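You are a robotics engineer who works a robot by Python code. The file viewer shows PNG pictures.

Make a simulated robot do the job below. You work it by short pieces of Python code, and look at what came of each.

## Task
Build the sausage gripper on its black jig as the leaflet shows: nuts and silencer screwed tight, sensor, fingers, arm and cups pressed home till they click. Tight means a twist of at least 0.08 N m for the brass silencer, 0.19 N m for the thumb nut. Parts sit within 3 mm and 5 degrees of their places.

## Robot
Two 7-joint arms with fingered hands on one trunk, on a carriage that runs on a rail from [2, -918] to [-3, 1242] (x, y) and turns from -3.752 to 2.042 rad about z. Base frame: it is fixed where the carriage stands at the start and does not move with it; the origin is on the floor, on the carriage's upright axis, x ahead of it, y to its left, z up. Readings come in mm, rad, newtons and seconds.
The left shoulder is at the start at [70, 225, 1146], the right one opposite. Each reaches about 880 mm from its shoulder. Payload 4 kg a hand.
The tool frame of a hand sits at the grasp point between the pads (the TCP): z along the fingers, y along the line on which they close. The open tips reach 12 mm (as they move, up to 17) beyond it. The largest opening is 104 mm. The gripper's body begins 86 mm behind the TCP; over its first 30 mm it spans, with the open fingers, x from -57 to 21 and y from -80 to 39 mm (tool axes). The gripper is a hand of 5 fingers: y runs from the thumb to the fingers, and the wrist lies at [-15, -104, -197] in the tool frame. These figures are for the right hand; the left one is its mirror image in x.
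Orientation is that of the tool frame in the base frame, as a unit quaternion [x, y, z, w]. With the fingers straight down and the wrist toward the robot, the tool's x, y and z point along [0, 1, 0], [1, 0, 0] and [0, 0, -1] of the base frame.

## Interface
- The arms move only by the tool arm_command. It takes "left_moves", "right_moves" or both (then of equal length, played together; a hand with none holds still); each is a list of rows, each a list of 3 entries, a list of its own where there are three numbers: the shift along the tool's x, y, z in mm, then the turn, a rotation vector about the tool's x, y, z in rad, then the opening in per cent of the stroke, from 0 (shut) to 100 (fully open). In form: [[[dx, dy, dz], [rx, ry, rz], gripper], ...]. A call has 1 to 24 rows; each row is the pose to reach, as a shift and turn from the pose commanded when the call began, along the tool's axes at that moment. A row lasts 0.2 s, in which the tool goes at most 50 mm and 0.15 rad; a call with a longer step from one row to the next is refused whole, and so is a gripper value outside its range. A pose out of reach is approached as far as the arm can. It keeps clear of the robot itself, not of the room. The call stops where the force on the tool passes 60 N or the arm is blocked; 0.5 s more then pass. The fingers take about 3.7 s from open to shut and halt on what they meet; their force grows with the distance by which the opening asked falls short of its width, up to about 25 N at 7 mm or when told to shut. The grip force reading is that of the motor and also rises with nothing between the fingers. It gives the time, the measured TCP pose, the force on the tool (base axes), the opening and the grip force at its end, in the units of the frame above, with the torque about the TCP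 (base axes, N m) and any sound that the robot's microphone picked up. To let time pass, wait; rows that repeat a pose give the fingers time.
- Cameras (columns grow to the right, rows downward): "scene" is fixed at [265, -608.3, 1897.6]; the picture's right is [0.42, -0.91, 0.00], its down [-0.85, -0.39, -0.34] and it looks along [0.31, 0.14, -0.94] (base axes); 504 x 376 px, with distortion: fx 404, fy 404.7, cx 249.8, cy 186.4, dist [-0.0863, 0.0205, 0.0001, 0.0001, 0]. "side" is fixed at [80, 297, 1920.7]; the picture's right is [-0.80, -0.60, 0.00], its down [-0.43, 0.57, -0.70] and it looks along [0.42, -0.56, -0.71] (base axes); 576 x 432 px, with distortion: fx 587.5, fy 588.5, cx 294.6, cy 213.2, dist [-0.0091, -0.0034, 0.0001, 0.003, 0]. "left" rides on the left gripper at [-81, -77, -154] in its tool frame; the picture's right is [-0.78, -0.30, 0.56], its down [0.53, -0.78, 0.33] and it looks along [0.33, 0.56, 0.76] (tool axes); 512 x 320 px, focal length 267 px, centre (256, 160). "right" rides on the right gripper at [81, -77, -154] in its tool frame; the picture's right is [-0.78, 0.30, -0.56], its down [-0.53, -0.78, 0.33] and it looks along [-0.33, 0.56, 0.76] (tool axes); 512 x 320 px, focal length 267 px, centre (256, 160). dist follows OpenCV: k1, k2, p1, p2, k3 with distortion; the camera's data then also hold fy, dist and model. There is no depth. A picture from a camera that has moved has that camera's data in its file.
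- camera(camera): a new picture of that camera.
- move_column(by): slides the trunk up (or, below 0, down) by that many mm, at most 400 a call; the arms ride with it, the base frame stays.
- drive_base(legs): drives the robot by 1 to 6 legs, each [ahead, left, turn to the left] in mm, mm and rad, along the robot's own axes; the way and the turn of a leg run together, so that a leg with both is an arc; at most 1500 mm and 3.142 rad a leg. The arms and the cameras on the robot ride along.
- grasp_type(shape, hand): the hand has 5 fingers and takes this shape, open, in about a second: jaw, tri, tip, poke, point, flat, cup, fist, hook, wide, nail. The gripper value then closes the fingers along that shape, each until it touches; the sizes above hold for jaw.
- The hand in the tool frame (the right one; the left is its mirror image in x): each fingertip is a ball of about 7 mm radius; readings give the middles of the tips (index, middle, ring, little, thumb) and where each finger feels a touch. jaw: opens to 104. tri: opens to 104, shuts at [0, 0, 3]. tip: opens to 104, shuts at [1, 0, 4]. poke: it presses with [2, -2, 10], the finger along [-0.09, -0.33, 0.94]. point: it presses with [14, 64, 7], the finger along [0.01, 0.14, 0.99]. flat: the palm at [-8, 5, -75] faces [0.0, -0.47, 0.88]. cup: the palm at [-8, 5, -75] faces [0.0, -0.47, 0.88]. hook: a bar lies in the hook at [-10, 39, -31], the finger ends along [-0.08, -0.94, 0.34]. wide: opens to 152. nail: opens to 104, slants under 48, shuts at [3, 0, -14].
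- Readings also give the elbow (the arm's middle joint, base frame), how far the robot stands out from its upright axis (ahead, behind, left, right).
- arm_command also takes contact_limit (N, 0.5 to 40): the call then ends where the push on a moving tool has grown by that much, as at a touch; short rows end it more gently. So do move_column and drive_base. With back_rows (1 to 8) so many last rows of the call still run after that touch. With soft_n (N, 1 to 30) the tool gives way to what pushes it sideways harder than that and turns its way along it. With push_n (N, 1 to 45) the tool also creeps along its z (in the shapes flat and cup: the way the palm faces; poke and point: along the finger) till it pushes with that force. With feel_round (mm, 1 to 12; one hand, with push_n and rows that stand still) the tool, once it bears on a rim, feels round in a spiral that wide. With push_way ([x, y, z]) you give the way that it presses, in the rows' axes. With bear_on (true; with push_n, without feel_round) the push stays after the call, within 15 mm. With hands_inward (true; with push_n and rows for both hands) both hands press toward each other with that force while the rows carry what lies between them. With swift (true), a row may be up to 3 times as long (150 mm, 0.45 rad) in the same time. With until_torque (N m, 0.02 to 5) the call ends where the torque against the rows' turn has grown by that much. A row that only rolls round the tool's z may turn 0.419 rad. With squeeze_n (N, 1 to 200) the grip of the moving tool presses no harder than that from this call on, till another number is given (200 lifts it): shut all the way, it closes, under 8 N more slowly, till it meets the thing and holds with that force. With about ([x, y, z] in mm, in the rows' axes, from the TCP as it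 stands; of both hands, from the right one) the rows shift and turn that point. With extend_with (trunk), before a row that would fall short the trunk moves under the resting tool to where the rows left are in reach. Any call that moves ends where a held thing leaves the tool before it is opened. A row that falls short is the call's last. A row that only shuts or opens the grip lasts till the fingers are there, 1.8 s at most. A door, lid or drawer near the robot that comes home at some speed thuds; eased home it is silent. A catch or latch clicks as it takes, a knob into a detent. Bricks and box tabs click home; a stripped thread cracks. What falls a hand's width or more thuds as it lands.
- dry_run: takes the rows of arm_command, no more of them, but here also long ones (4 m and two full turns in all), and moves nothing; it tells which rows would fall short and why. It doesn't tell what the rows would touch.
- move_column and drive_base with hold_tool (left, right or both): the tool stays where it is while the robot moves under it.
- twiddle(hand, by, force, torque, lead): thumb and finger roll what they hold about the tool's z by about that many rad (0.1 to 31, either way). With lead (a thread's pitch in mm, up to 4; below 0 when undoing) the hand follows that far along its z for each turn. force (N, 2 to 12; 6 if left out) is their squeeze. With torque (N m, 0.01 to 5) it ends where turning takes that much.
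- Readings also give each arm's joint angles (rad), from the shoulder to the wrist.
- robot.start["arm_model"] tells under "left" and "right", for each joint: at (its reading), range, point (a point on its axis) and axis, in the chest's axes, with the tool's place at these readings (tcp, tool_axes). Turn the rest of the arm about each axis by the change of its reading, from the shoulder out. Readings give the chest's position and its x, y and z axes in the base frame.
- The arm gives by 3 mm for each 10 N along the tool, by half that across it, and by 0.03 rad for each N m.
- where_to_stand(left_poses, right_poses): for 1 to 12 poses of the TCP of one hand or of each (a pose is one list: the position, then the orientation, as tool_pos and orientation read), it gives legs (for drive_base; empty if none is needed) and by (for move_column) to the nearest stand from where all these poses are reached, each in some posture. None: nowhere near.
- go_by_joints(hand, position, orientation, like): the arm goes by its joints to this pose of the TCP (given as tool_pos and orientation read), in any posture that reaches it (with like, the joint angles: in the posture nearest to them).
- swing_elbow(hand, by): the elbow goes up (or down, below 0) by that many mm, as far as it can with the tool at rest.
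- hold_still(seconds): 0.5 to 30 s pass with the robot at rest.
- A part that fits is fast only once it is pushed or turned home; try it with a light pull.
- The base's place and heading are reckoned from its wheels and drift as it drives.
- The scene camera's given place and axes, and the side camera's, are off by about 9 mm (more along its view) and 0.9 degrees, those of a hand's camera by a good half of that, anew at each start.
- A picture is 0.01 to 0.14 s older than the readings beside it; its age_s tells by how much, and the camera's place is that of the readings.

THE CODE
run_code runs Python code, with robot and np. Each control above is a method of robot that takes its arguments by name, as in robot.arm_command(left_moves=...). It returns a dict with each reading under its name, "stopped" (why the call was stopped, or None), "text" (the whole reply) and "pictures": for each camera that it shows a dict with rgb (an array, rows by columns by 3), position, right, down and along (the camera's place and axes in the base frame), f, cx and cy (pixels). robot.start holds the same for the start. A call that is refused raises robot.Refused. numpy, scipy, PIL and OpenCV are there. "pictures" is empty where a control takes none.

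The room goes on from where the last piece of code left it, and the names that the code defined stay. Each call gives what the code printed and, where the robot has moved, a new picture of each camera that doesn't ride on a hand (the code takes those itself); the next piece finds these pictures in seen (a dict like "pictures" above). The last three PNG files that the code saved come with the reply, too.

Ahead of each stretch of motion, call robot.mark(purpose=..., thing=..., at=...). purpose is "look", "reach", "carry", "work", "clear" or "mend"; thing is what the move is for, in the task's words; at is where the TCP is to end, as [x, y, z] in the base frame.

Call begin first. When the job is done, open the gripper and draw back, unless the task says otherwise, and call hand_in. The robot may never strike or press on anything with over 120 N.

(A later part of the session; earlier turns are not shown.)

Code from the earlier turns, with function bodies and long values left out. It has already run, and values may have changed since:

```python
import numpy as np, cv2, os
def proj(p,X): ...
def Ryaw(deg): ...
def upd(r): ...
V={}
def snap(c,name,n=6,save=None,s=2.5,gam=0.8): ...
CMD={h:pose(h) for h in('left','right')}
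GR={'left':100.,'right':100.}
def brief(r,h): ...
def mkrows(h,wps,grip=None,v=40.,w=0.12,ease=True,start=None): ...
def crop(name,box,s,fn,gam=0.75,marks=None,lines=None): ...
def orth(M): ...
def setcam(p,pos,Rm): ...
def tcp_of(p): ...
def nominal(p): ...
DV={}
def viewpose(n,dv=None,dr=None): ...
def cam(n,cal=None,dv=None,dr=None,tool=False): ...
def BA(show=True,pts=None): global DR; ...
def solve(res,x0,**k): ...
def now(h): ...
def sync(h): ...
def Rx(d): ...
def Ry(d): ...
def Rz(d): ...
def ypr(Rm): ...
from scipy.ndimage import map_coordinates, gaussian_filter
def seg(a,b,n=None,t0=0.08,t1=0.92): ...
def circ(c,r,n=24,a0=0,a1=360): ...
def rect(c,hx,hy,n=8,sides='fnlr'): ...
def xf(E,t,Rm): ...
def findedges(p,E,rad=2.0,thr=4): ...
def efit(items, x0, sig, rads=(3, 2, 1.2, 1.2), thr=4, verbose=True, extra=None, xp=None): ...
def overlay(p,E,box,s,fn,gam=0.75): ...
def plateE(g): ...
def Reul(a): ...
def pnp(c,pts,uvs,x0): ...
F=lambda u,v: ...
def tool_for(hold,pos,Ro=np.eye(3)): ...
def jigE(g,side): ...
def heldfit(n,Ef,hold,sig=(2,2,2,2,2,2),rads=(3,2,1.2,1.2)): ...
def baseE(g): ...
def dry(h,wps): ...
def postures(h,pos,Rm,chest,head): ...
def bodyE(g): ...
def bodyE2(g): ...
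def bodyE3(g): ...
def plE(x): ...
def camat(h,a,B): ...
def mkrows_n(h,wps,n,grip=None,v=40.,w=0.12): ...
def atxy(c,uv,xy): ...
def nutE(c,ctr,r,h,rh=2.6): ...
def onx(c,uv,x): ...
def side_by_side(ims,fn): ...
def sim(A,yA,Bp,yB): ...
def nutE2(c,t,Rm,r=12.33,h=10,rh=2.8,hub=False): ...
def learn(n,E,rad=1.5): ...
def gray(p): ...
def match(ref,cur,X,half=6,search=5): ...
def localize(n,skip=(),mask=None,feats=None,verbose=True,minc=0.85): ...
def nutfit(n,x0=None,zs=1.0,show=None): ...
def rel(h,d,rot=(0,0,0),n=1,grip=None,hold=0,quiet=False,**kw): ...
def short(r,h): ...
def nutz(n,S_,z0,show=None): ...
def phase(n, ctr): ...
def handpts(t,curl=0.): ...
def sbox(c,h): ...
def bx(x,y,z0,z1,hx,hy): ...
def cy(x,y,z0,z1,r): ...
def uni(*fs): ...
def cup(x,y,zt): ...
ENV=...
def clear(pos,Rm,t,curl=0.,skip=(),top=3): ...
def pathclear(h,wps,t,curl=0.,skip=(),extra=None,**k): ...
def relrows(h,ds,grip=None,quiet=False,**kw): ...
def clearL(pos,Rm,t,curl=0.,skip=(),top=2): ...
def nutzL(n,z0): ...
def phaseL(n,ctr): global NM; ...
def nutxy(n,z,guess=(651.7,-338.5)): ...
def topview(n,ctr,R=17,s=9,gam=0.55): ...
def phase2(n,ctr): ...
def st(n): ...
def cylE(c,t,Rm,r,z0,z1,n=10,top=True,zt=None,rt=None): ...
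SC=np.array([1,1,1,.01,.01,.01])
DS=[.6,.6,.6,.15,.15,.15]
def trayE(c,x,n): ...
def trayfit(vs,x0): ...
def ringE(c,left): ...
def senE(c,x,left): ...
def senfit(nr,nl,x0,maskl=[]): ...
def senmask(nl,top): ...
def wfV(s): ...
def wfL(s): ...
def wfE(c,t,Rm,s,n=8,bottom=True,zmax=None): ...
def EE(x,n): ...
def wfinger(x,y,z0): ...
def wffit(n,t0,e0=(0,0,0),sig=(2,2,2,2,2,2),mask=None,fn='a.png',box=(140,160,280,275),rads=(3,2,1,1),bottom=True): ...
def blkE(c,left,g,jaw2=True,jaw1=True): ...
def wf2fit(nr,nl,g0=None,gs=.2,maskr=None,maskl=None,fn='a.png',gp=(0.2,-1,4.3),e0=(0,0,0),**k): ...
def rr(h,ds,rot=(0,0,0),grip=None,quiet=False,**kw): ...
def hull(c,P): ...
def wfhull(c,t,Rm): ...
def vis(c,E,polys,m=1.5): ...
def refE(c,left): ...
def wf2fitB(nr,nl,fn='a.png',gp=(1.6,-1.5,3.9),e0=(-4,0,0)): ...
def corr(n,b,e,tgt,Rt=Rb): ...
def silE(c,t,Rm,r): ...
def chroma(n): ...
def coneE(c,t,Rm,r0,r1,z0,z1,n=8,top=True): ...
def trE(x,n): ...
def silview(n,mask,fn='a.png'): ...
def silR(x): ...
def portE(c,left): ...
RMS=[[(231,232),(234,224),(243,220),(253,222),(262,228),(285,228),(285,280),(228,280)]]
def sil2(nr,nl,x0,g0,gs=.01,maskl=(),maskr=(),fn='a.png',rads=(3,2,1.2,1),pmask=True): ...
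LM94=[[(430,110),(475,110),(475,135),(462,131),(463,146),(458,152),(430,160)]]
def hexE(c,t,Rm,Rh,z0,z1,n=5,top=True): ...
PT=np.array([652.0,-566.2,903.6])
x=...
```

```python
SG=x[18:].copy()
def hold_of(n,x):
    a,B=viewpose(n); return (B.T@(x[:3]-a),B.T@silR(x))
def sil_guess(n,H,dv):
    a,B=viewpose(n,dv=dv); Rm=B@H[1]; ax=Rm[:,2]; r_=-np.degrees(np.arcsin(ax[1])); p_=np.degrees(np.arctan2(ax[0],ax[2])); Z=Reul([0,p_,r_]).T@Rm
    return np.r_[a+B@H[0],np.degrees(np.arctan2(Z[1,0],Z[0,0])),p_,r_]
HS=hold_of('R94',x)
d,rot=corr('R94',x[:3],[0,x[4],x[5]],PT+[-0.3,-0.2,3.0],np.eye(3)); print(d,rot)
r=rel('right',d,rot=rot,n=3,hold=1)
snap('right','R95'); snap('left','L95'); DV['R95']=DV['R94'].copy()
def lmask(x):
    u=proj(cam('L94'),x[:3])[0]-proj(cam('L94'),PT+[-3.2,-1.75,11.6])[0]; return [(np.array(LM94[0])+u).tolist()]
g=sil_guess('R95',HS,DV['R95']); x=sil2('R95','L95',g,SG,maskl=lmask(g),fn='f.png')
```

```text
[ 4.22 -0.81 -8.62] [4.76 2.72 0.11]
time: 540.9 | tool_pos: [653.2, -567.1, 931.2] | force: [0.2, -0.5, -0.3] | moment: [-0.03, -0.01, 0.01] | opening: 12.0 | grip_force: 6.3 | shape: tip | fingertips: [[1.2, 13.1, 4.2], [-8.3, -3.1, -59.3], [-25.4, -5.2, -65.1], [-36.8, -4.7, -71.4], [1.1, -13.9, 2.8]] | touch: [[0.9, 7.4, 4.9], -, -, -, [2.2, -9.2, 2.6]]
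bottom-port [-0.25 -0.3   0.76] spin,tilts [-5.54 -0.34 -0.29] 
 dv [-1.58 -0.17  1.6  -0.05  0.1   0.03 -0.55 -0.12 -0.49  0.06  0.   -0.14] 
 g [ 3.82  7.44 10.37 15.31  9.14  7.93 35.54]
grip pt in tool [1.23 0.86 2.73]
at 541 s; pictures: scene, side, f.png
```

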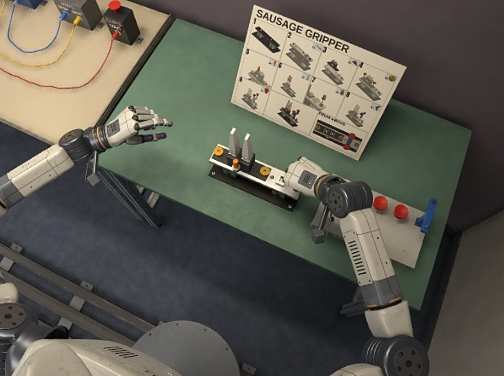

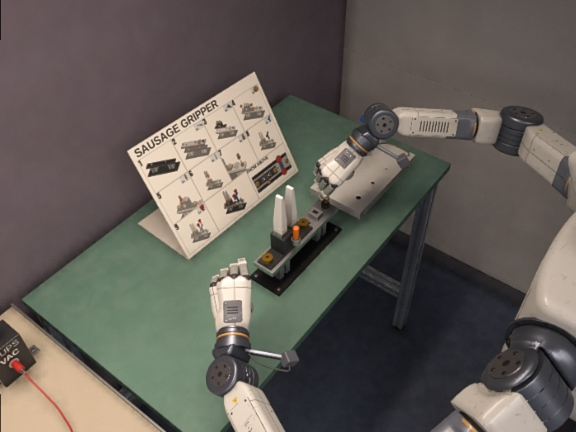

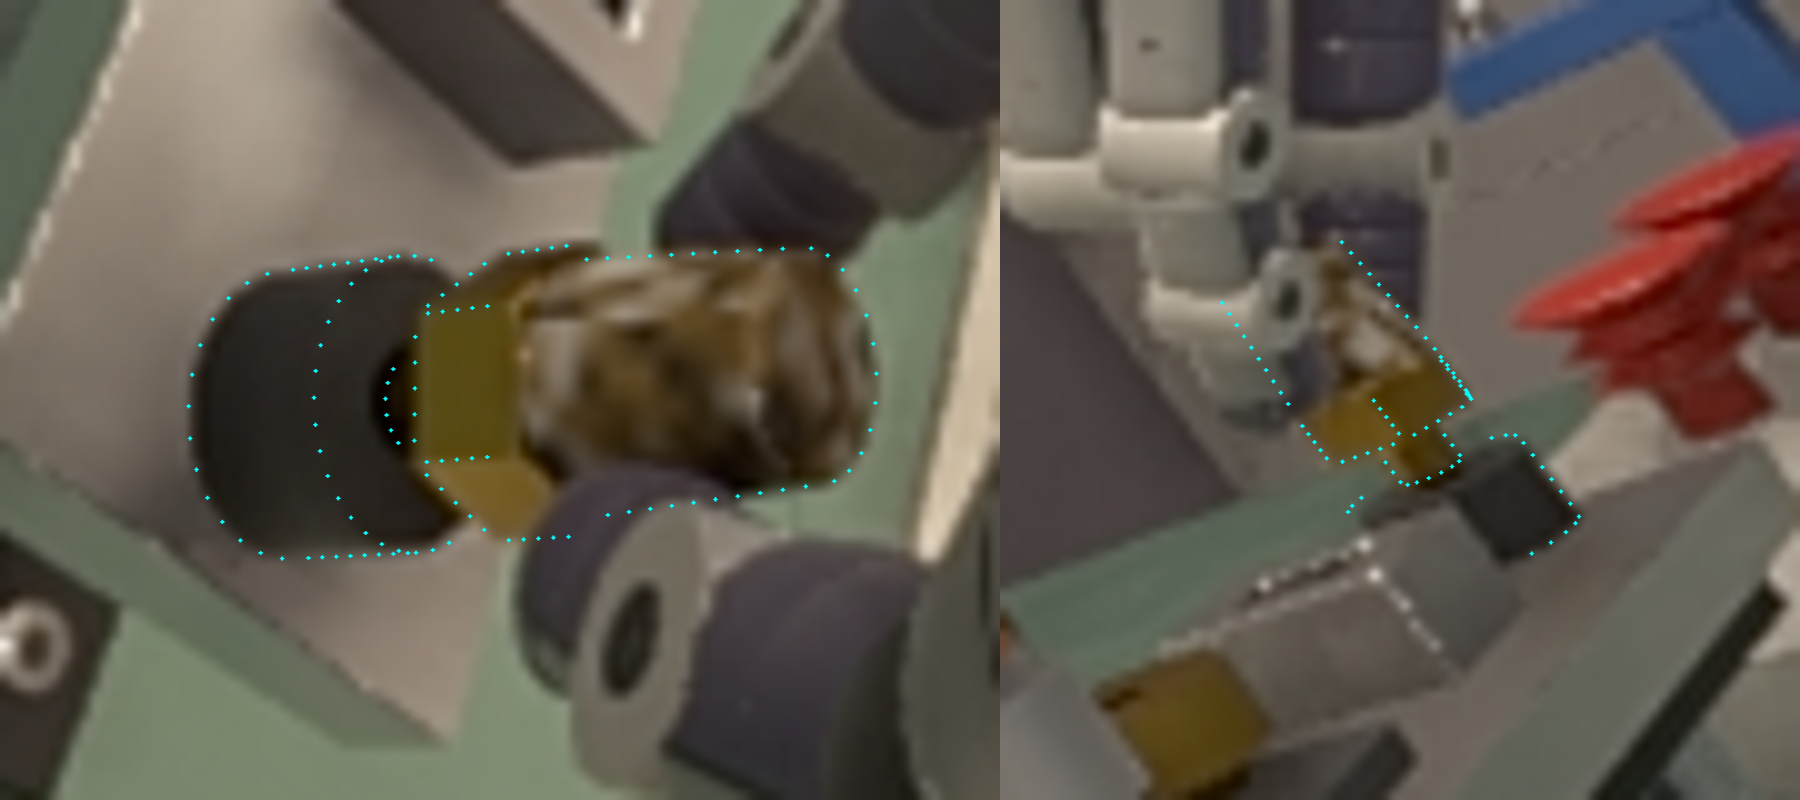

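```python
HS=hold_of('R95',x)
r=rr('right',[[0.15,0.2,-z] for z in (0.9,1.8,2.7,3.6,4.5,5.4,6.3,7.2)],contact_limit=1.8)
snap('right','R96'); snap('left','L96'); DV['R96']=DV['R95'].copy()
g=sil_guess('R96',HS,DV['R96']); x=sil2('R96','L96',g,SG,maskl=lmask(g),fn='f.png')
```

```text
time: 543.1 | tool_pos: [653.8, -567.9, 925.9] | force: [-0.3, 1.0, -1.5] | moment: [-0.03, 0.0, 0.04] | opening: 12.2 | grip_force: 6.2 | shape: tip | fingertips: [[-0.1, 12.2, 4.1], [-8.3, -3.1, -59.3], [-25.1, -4.2, -64.8], [-36.8, -4.7, -71.4], [-0.4, -14.0, 2.4]] | touch: [[1.0, 7.8, 3.7], -, -, -, [0.5, -8.4, 3.8]] | stopped in row 8 (right hand): the force on the tool changed by as much as was asked; the commanded pose now lies on the row's line, as far along as the tool got
bottom-port [-0.59 -0.46 -5.16] spin,tilts [-6.89  0.96 -1.24] 
 dv [-1.7  -0.47  1.01 -0.06  0.09  0.03 -0.38  0.02 -0.46  0.05  0.04 -0.1 ] 
 g [ 3.82  7.44 10.37 15.31  9.14  7.93 35.54]
grip pt in tool [1.32 1.46 3.34]
at 543 s; pictures: scene, side, f.png
```

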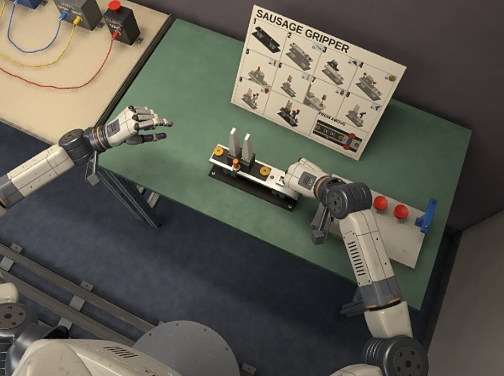

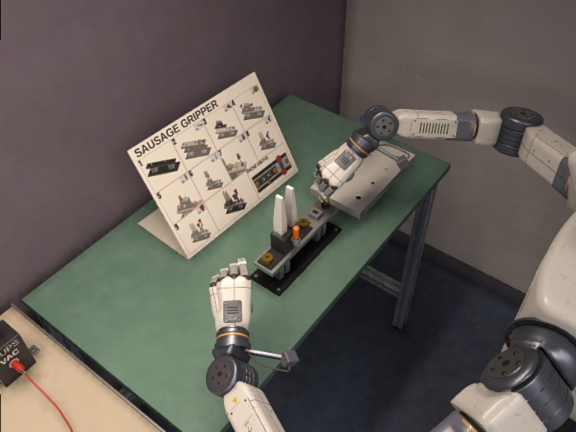

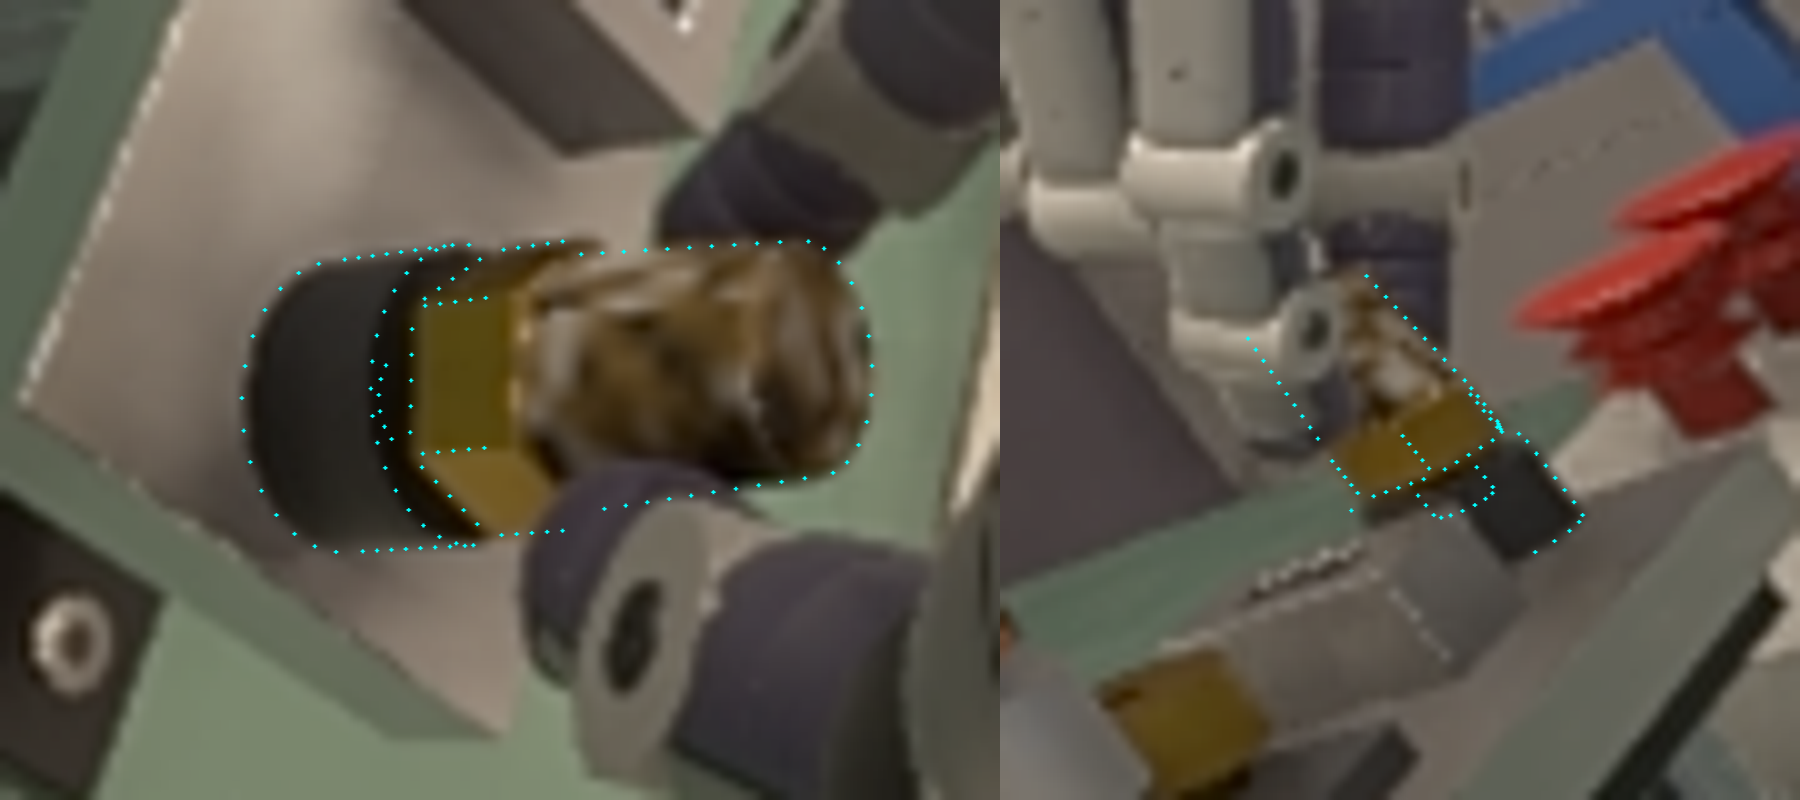

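```python
ENV['sil']=uni(cy(PT[0],PT[1],903,913.8,10.4),cy(PT[0],PT[1],903,934,8.6))
Rt=Ryaw(75); GPt=np.array([0.5,-0.4,3.4])
tg=np.array([651.8,-566.3,923.5])-Rt@GPt
robot.mark(purpose='work',thing='brass silencer',at=tg.tolist())
CMD['right']=viewpose('R96'); print(pathclear('right',[(tg,Rt)],20))
rows,end,g=mkrows('right',[(tg,Rt)],25,w=0.09)
rows=[[[0,0,0],[0,0,0],25]]+rows+[rows[-1]]
r=upd(robot.arm_command(right_moves=rows)); GR['right']=25; short(r,'right')
RMS=[[(226,240),(230,233),(240,229),(250,232),(262,234),(285,234),(285,280),(224,280)]]
snap('right','R97'); snap('left','L97'); DV['R97']=DV['R96']*0.7
x=sil2('R97','L97',np.r_[PT+[0,0,-5.2],-7,0,0],SG,maskl=lmask(x),fn='f.png')
a,B=viewpose('R97'); print('pinch centre - port',a+B@GPt-PT)
```

```text
((3.1, 'sil', 'index'), [652.0, -568.0, 927.0])
time: 545.4 | tool_pos: [655.1, -564.4, 925.7] | force: [0.0, 0.9, 1.0] | moment: [0.0, 0.0, 0.0] | opening: 27.8 | grip_force: 0.1 | shape: tip | fingertips: [[-0.4, 19.9, 3.8], [-8.7, -3.8, -46.7], [-24.5, -6.9, -54.9], [-36.2, -8.3, -62.5], [-0.2, -21.1, 3.0]]
bottom-port [-0.29  0.1  -5.53] spin,tilts [-5.21 -0.45  0.27] 
 dv [-0.81  0.41  0.67 -0.01  0.1  -0.01 -0.23  0.01 -0.68  0.09  0.01 -0.03] 
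 g [ 3.82  7.44 10.38 15.31  9.13  7.93 35.54]
grip pt in tool [ 2.71 -3.04  3.22]
pinch centre - port [ 2.32  1.96 19.78]
at 545 s; pictures: scene, side, f.png
```

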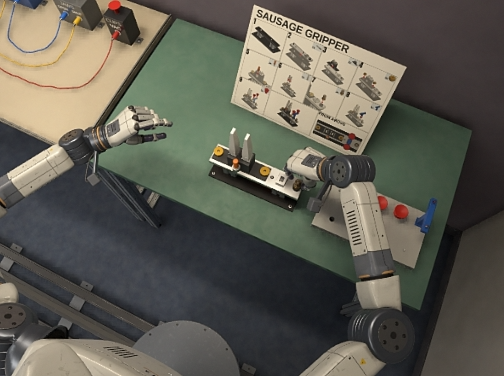

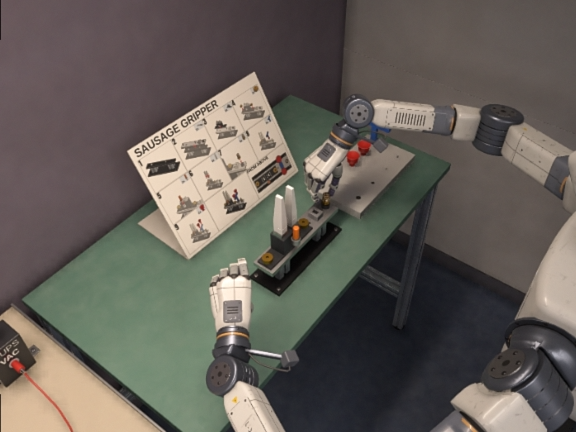

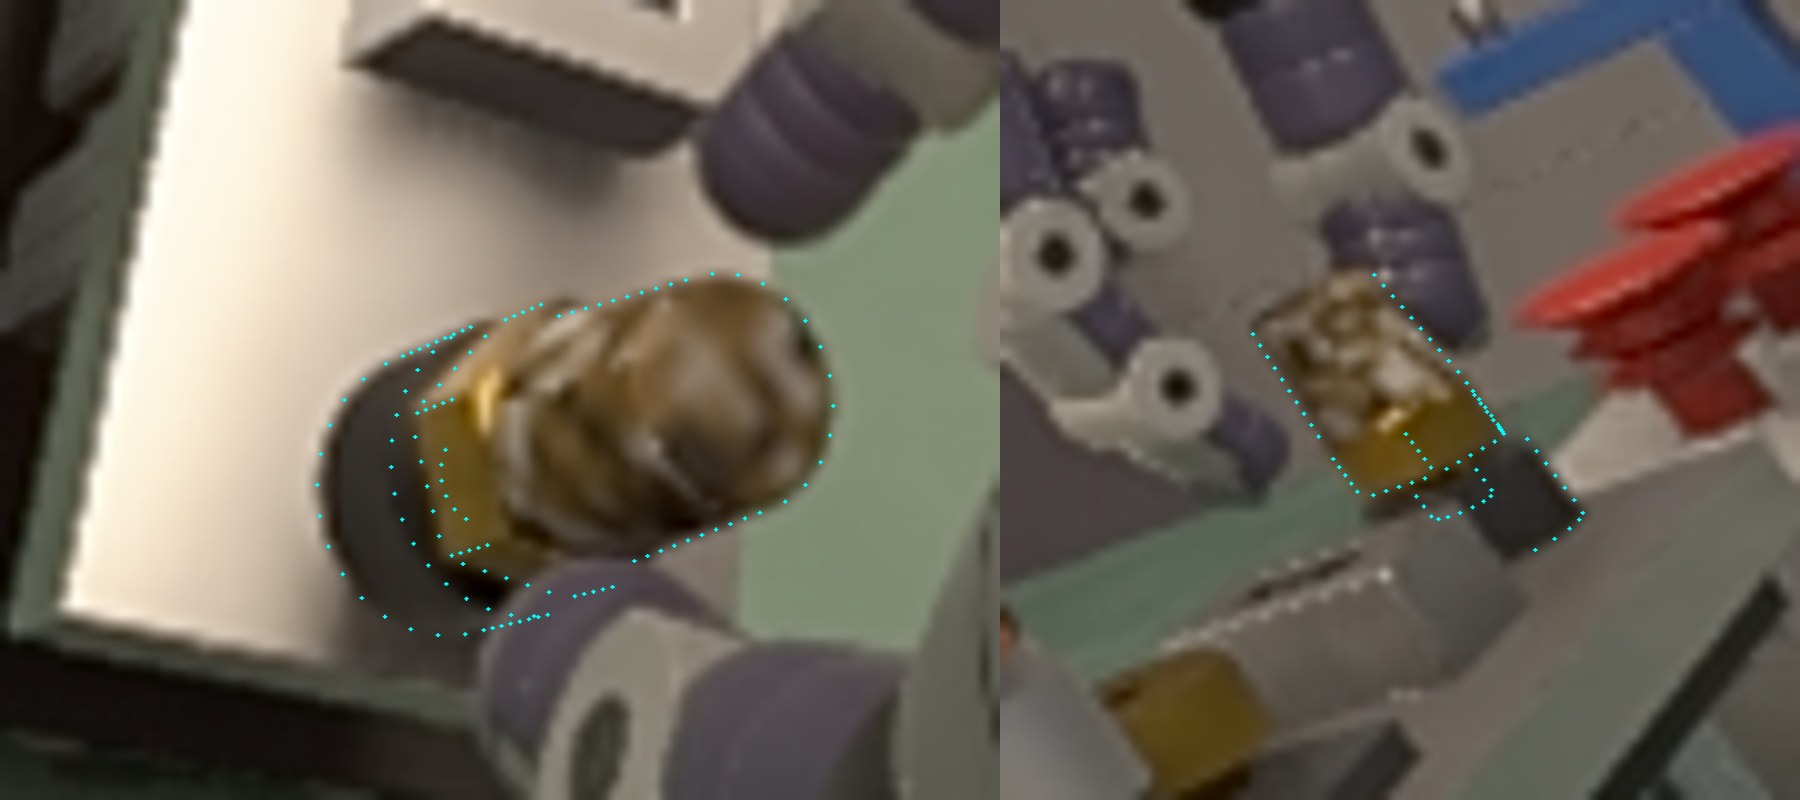

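```python
r=relrows('right',[[-2.3,-1.7,0]]*2)
snap('right','R98'); snap('left','L98'); DV['R98']=DV['R97'].copy()
x=sil2('R98','L98',x[:6],SG,maskl=[],fn='f.png')
a,B=viewpose('R98'); print('pinch centre - sil',a+B@GPt-x[:3]-silR(x)@[0,0,25.5], ypr(B@Rt.T))
```

```text
time: 545.8 | tool_pos: [651.3, -566.6, 927.3] | force: [-0.5, 0.6, 0.2] | moment: [0.0, -0.02, 0.02] | opening: 27.8 | grip_force: 0.0 | shape: tip | fingertips: [[-0.4, 19.9, 3.8], [-8.7, -3.8, -46.7], [-24.5, -6.9, -54.9], [-36.2, -8.3, -62.5], [-0.2, -21.1, 3.0]]
bottom-port [-0.59 -0.   -5.56] spin,tilts [-4.9   0.11 -0.09] 
 dv [-0.44  0.12 -0.07 -0.    0.04 -0.02 -0.17  0.11 -0.67  0.09  0.01 -0.01] 
 g [ 3.82  7.44 10.38 15.31  9.13  7.93 35.54]
grip pt in tool [0.63 0.16 3.98]
pinch centre - sil [-0.02 -0.57  0.58] [ 90.02   0.32 179.81]
at 546 s; pictures: scene, side, f.png
```

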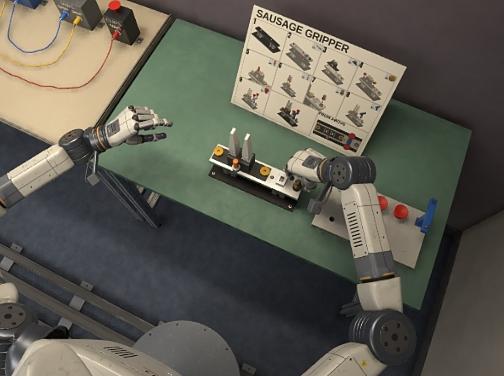

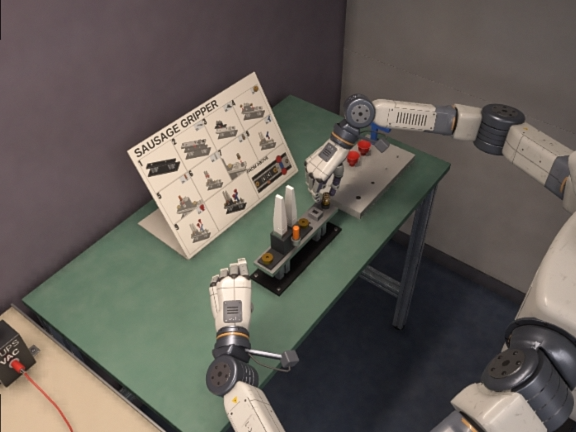

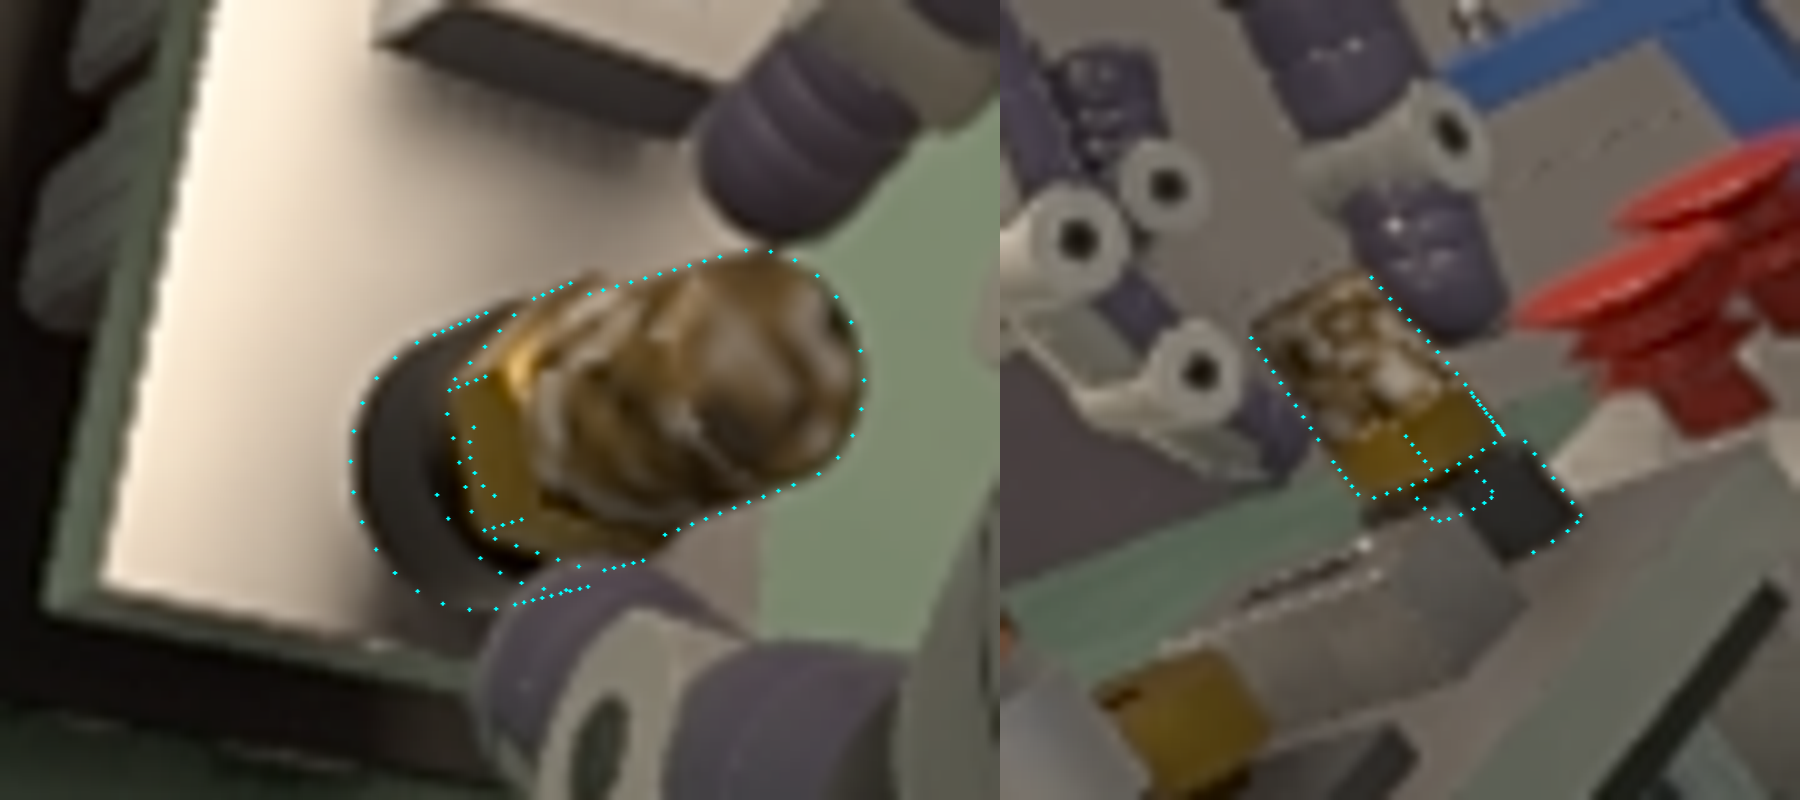

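```python
def siltex(n,x):
    c=cam(n); t=x[:3]+[0,0,SG[6]]; th=np.radians(np.arange(0,360,2.)); rr_=np.arange(2.5,7.1,0.75)
    P=np.array([[t[0]+r*np.cos(a),t[1]+r*np.sin(a),t[2]] for r in rr_ for a in th]); uv=proj(c,P)
    T_=np.stack([map_coordinates(np.log(V[n]['fl'][...,k]+8),[uv[:,1],uv[:,0]],order=1) for k in range(3)],-1).reshape(len(rr_),len(th),3)
    T_=T_-T_.mean(1,keepdims=True); return T_/np.linalg.norm(T_)
TX0=siltex('R98',x); XS0=x[:6].copy()
def silphase(n,x):
    T_=siltex(n,x); cc=np.array([(np.roll(TX0,-k,1)*T_).sum() for k in range(180)]); k=cc.argmax(); return 2*k,round(float(cc[k]),2)
def silcheck(i,z,fn='f.png'):
    nr,nl='R%d'%i,'L%d'%i; snap('right',nr); snap('left',nl); DV[nr]=DV['R98'].copy(); V[nr]['mask']=RMS; V[nr]['eg']=.7
    c=lambda d:cam(nr,dv=d[:6]*SC); t=lambda d:np.r_[XS0[:2],PT[2]+d[6]]
    d=efit([(c,lambda d:np.vstack([portE(c(d),0)[np.r_[0:16,56:70]],coneE(c(d),t(d),np.eye(3),SG[4],SG[5],SG[3],SG[6])]))],np.r_[DV[nr]/SC,z],np.r_[DS,1],verbose=False); DV[nr]=d[:6]*SC
    ph=silphase(nr,t(d)); print('turned cw (mod 360)',ph)
    x=sil2(nr,nl,np.r_[t(d),XS0[3]-ph[0],0,0],SG,fn=fn,rads=(2,1.5,1,1)); a,B=viewpose(nr); print('pinch centre - sil',a+B@GPt-x[:3]-silR(x)@[0,0,25.5]); return x
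r=upd(robot.twiddle(hand='right',by=6.3,lead=1.0,force=6)); short(r,'right'); print(r['stopped'])
x=silcheck(99,-6.3)
```

```text
time: 566.7 | tool_pos: [652.4, -566.6, 926.1] | force: [-0.9, 0.8, 0.2] | mean force: [-0.01, -0.04, 0.33] | moment: [0.01, -0.03, 0.01] | opening: 20.5 | grip_force: 0.0 | shape: tip | fingertips: [[5.2, 17.1, 4.5], [-8.0, -3.5, -50.0], [-23.9, -7.0, -58.4], [-36.7, -7.8, -64.9], [-4.6, -17.6, 2.4]] | fingers rolled: 6.318 | strokes: 9
None
turned cw (mod 360) (np.int64(152), 0.23)
bottom-port [-0.39 -0.1  -7.18] spin,tilts [-162.78   -0.58   -0.28] 
 dv [ 0.19 -0.4   0.39 -0.01  0.05 -0.01 -0.1   0.03 -0.73  0.11 -0.02 -0.  ] 
 g [ 3.82  7.44 10.37 15.31  9.14  7.93 35.54]
grip pt in tool [ 1.29 -0.06  4.31]
pinch centre - sil [ 0.67 -0.53  0.91]
at 567 s; pictures: scene, side, f.png
```

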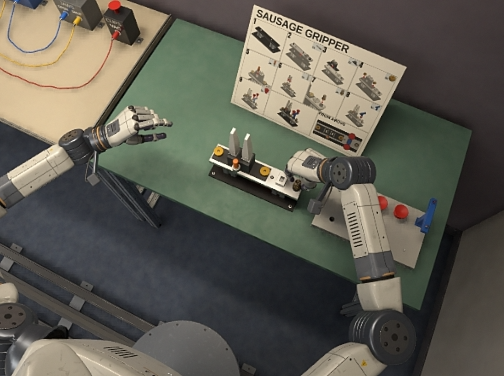

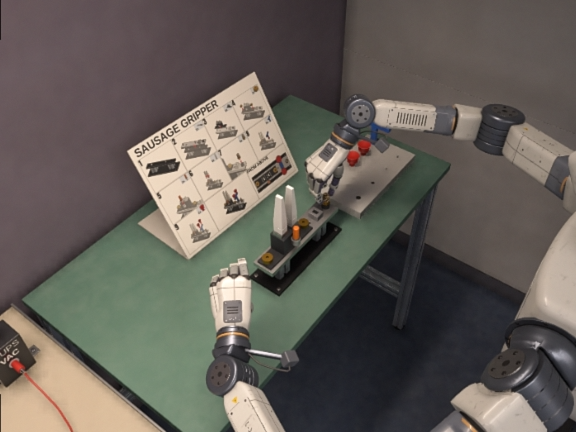

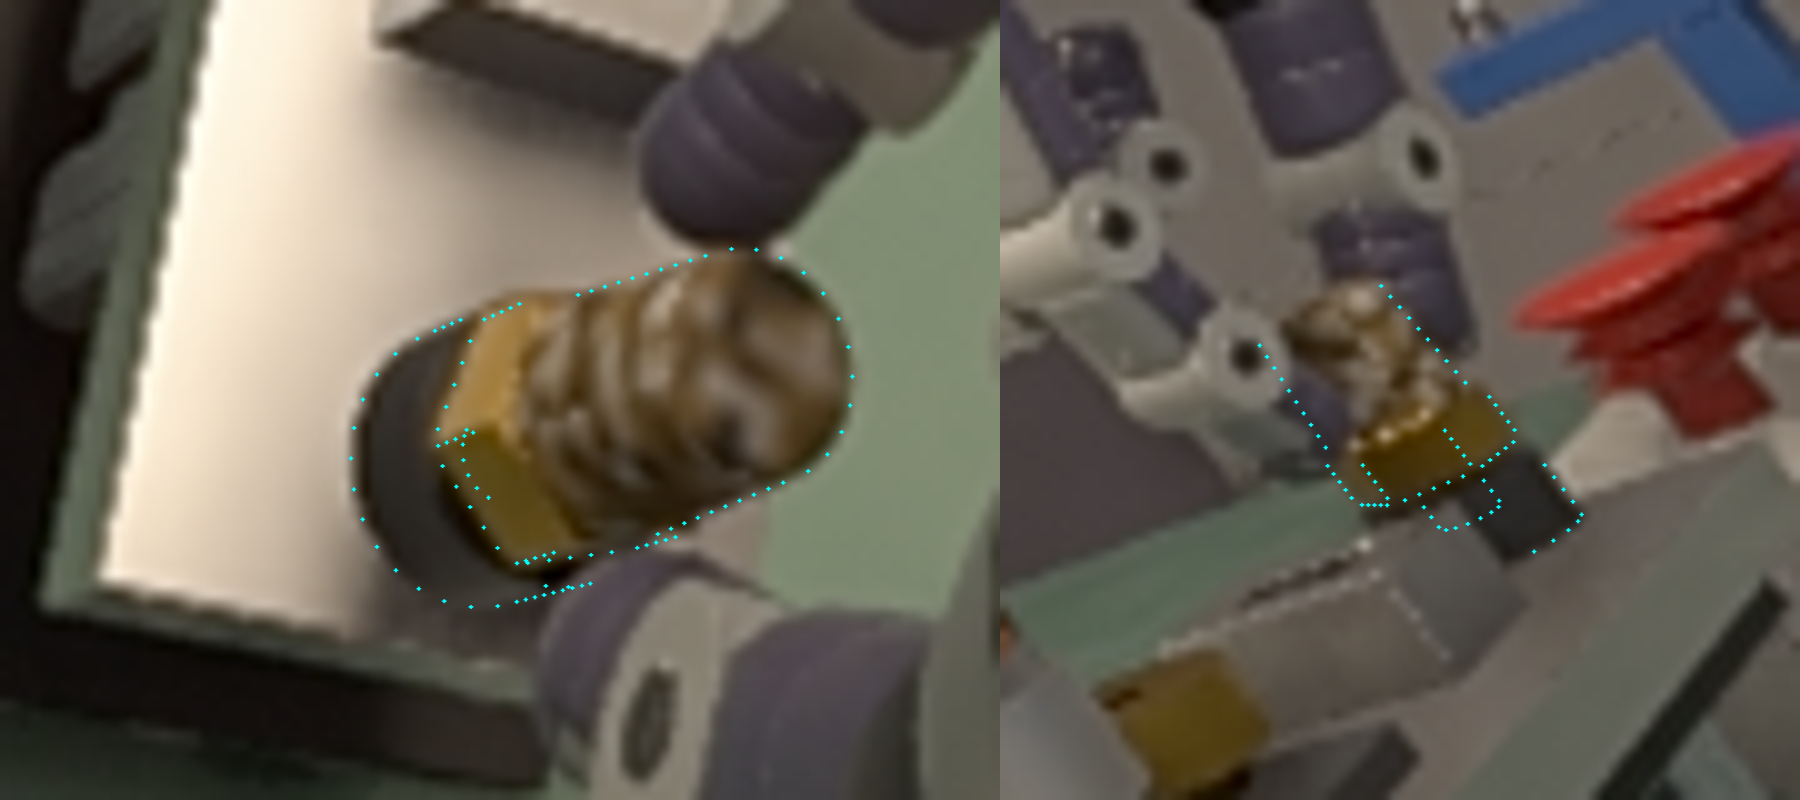

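```python
def hexphase(nr,t):
    c=cam(nr); best=[]
    for s in np.arange(-60,0,1.5):
        E=xf(hexE(c,t,Rz(s),SG[2],SG[1],SG[3],8),t,Rz(s)); m,nr_,g=findedges(c,E,1.0,3); e=np.abs(((proj(c,E[:,:3])-m)*nr_).sum(1))
        best.append((float((g*np.exp(-(e/.5)**2)).sum()),s))
    return max(best)
def silcheck(i,z,fn='f.png',new=True):
    nr,nl='R%d'%i,'L%d'%i
    if new: snap('right',nr); snap('left',nl)
    DV[nr]=np.zeros(6); V[nr]['mask']=RMS; V[nr]['eg']=.7
    c=lambda d:cam(nr,dv=d[:6]*SC); t=lambda d:np.r_[XS0[:2],PT[2]+d[6]]
    d=efit([(c,lambda d:np.vstack([portE(c(d),0)[np.r_[0:16,56:70]],coneE(c(d),t(d),np.eye(3),SG[4],SG[5],SG[3],SG[6])]))],np.r_[DV[nr]/SC,z],np.r_[DS,1],verbose=False); DV[nr]=d[:6]*SC
    ph=hexphase(nr,t(d)); print('hex',ph,'z',d[6])
    x=sil2(nr,nl,np.r_[t(d),ph[1],0,0],SG,fn=fn,rads=(2,1.5,1,1)); a,B=viewpose(nr); print('pinch centre - sil',a+B@GPt-x[:3]-silR(x)@[0,0,25.5]); return x
r=upd(robot.twiddle(hand='right',by=3.5,lead=1.0,force=6)); short(r,'right'); print(r['stopped'])
x=silcheck(100,-7.5)
side_by_side([crop(n,(455,140,500,185),14,None,.6) for n in('L98','L99','L100')],'g.png')
```

```text
time: 579.5 | tool_pos: [652.7, -568.3, 925.0] | force: [-0.5, 0.6, 0.0] | mean force: [0.39, -0.9, 0.09] | moment: [0.0, 0.02, -0.01] | opening: 21.1 | grip_force: 0.0 | shape: tip | fingertips: [[5.6, 17.4, 3.8], [-8.7, -4.2, -50.3], [-24.8, -7.9, -58.1], [-36.7, -7.8, -64.9], [-7.1, -17.0, 2.3]] | fingers rolled: 3.473 | strokes: 5
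None
hex (28.65913163258711, np.float64(-18.0)) z -8.349455381228719
bottom-port [-0.43  0.45 -7.78] spin,tilts [-20.4   -1.32   1.33] 
 dv [ 0.27  0.58  0.02  0.03 -0.01 -0.01 -0.08  0.13 -0.67  0.07  0.02  0.01] 
 g [ 3.82  7.44 10.38 15.31  9.14  7.93 35.55]
grip pt in tool [ 1.73 -0.49  3.74]
pinch centre - sil [ 1.21 -0.23  0.35]
at 580 s; pictures: scene, side, f.png, g.png
```

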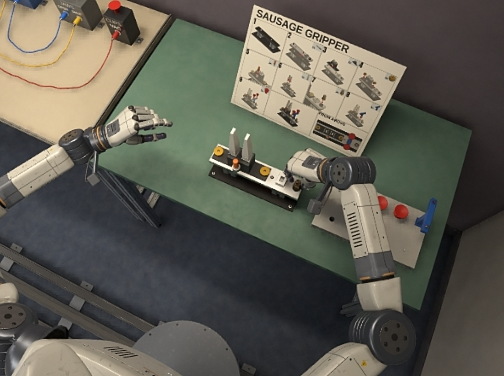

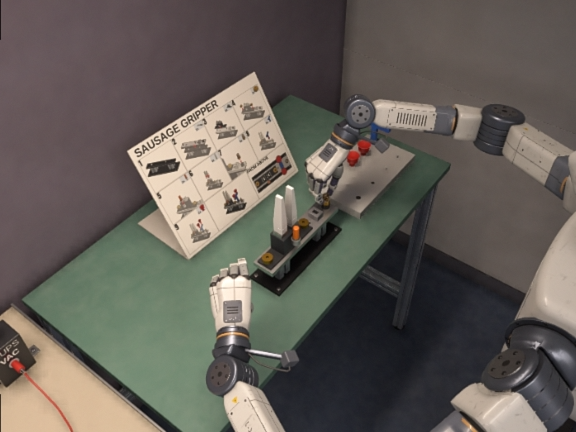

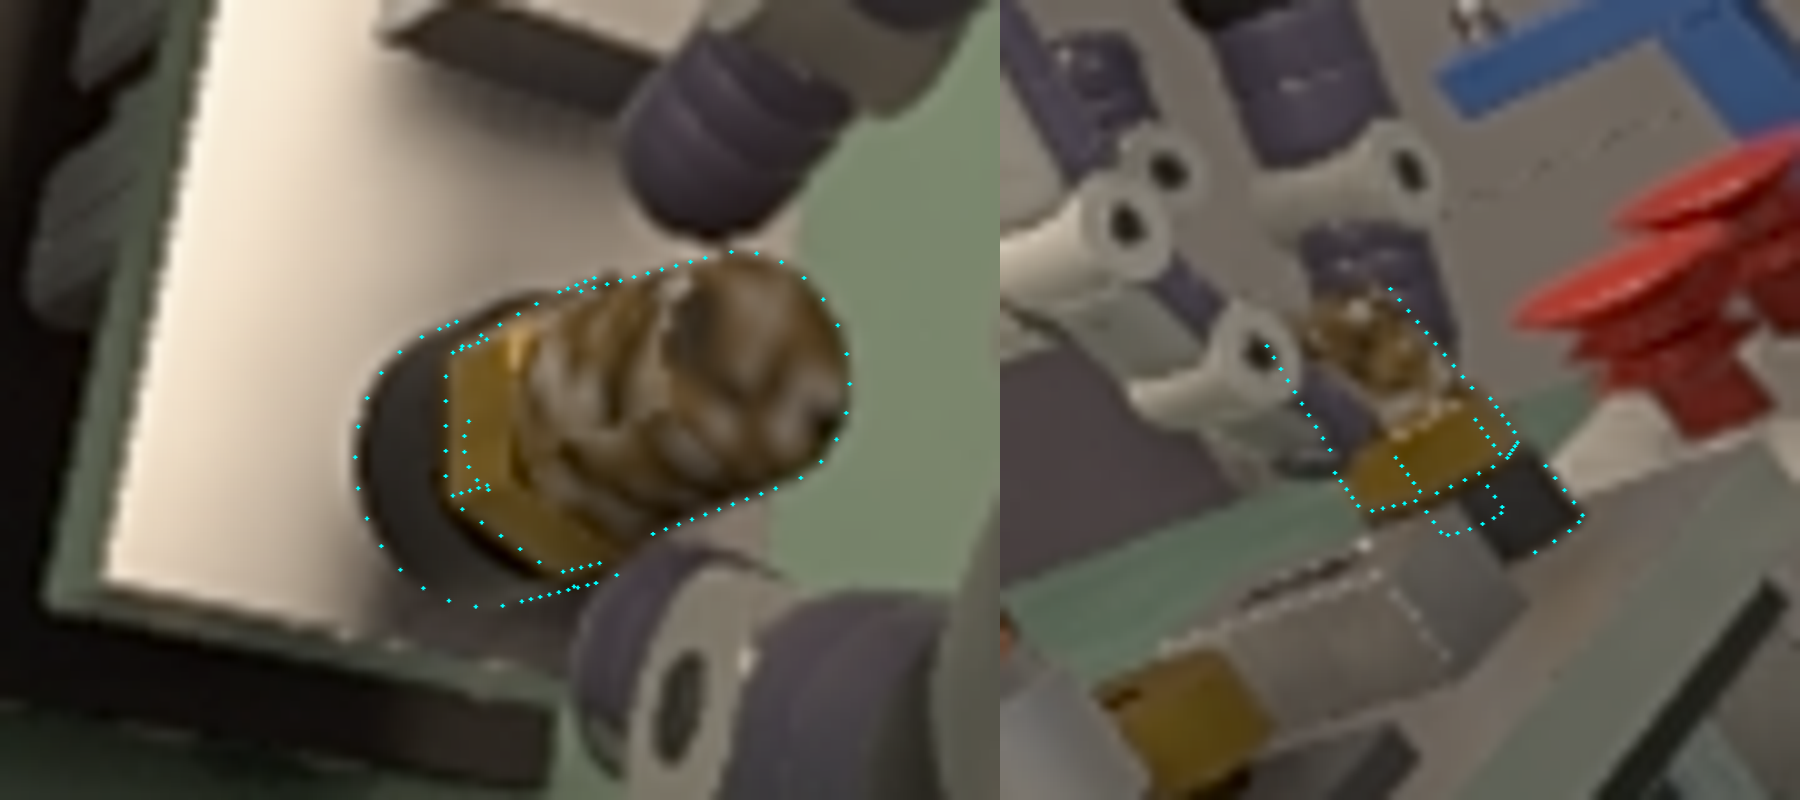

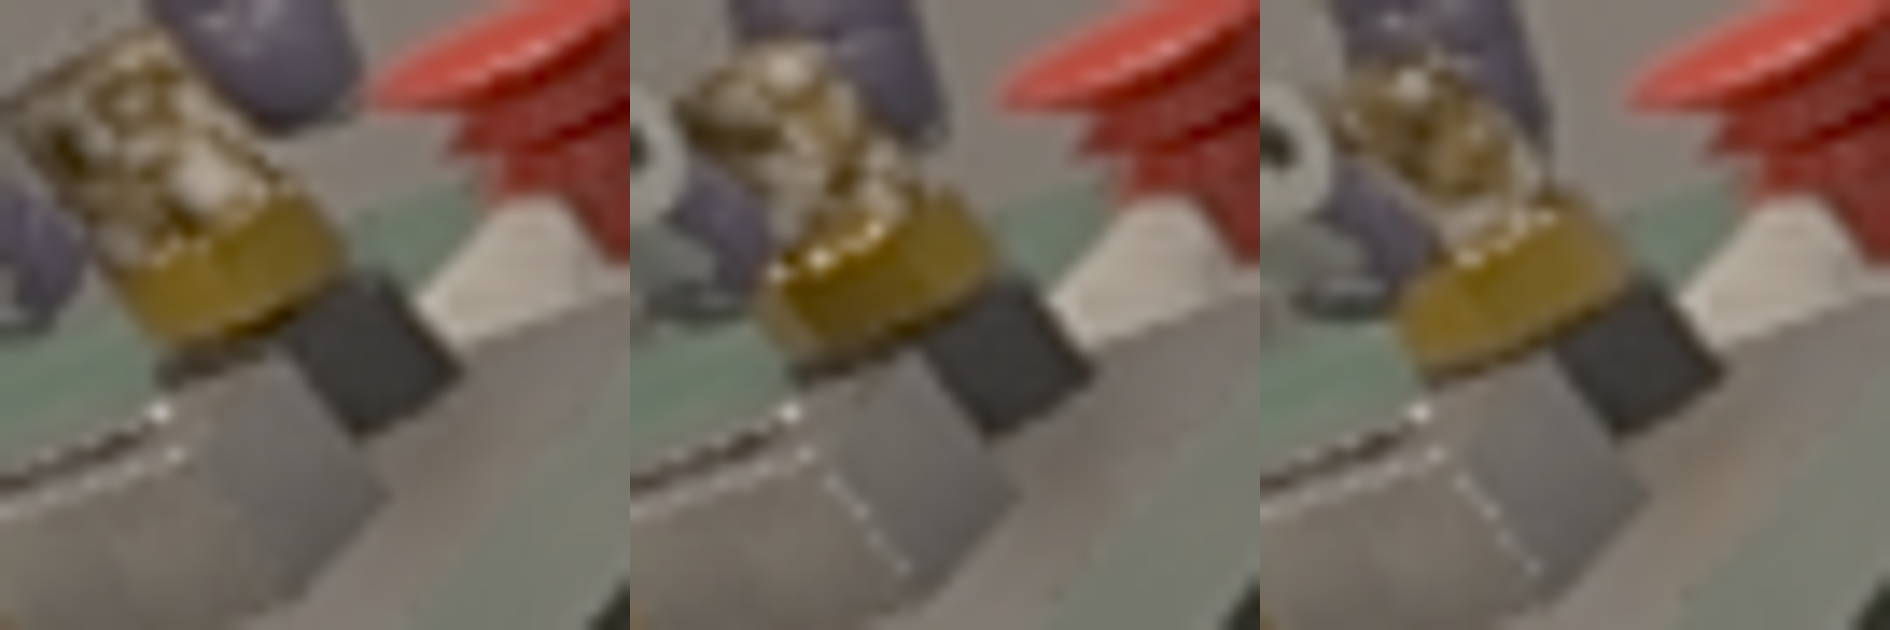

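```python
r=upd(robot.twiddle(hand='right',by=2.0,lead=1.0,force=6)); short(r,'right'); print(r['stopped'])
x=silcheck(101,-8.2); print(silphase('R101',x),silphase('R100',x))
side_by_side([crop(n,(455,140,500,185),14,None,.6) for n in('L99','L100','L101')],'g.png')
```

```text
time: 590.7 | tool_pos: [652.7, -568.2, 924.7] | force: [0.1, -0.5, 0.3] | mean force: [-0.06, -1.53, 0.5] | moment: [0.02, -0.01, 0.01] | opening: 19.3 | grip_force: 0.0 | shape: tip | fingertips: [[5.2, 17.6, 4.5], [-8.2, -2.3, -52.2], [-24.5, -5.2, -59.4], [-36.1, -7.2, -66.1], [-7.1, -17.0, 2.3]] | fingers rolled: 2.042 | strokes: 4
None
hex (29.07257101642221, np.float64(-7.5)) z -8.866164807986486
bottom-port [-0.41  0.19 -8.28] spin,tilts [-7.58 -0.67  0.62] 
 dv [-0.45  0.88  0.67  0.01  0.06 -0.01 -0.07 -0.15 -0.79  0.11 -0.02  0.  ] 
 g [ 3.82  7.44 10.38 15.31  9.14  7.93 35.54]
grip pt in tool [ 1.22 -0.18  4.8 ]
pinch centre - sil [ 0.64 -0.39  1.4 ]
(np.int64(244), 0.55) (np.int64(72), 0.72)
at 591 s; pictures: scene, side, f.png, g.png
```

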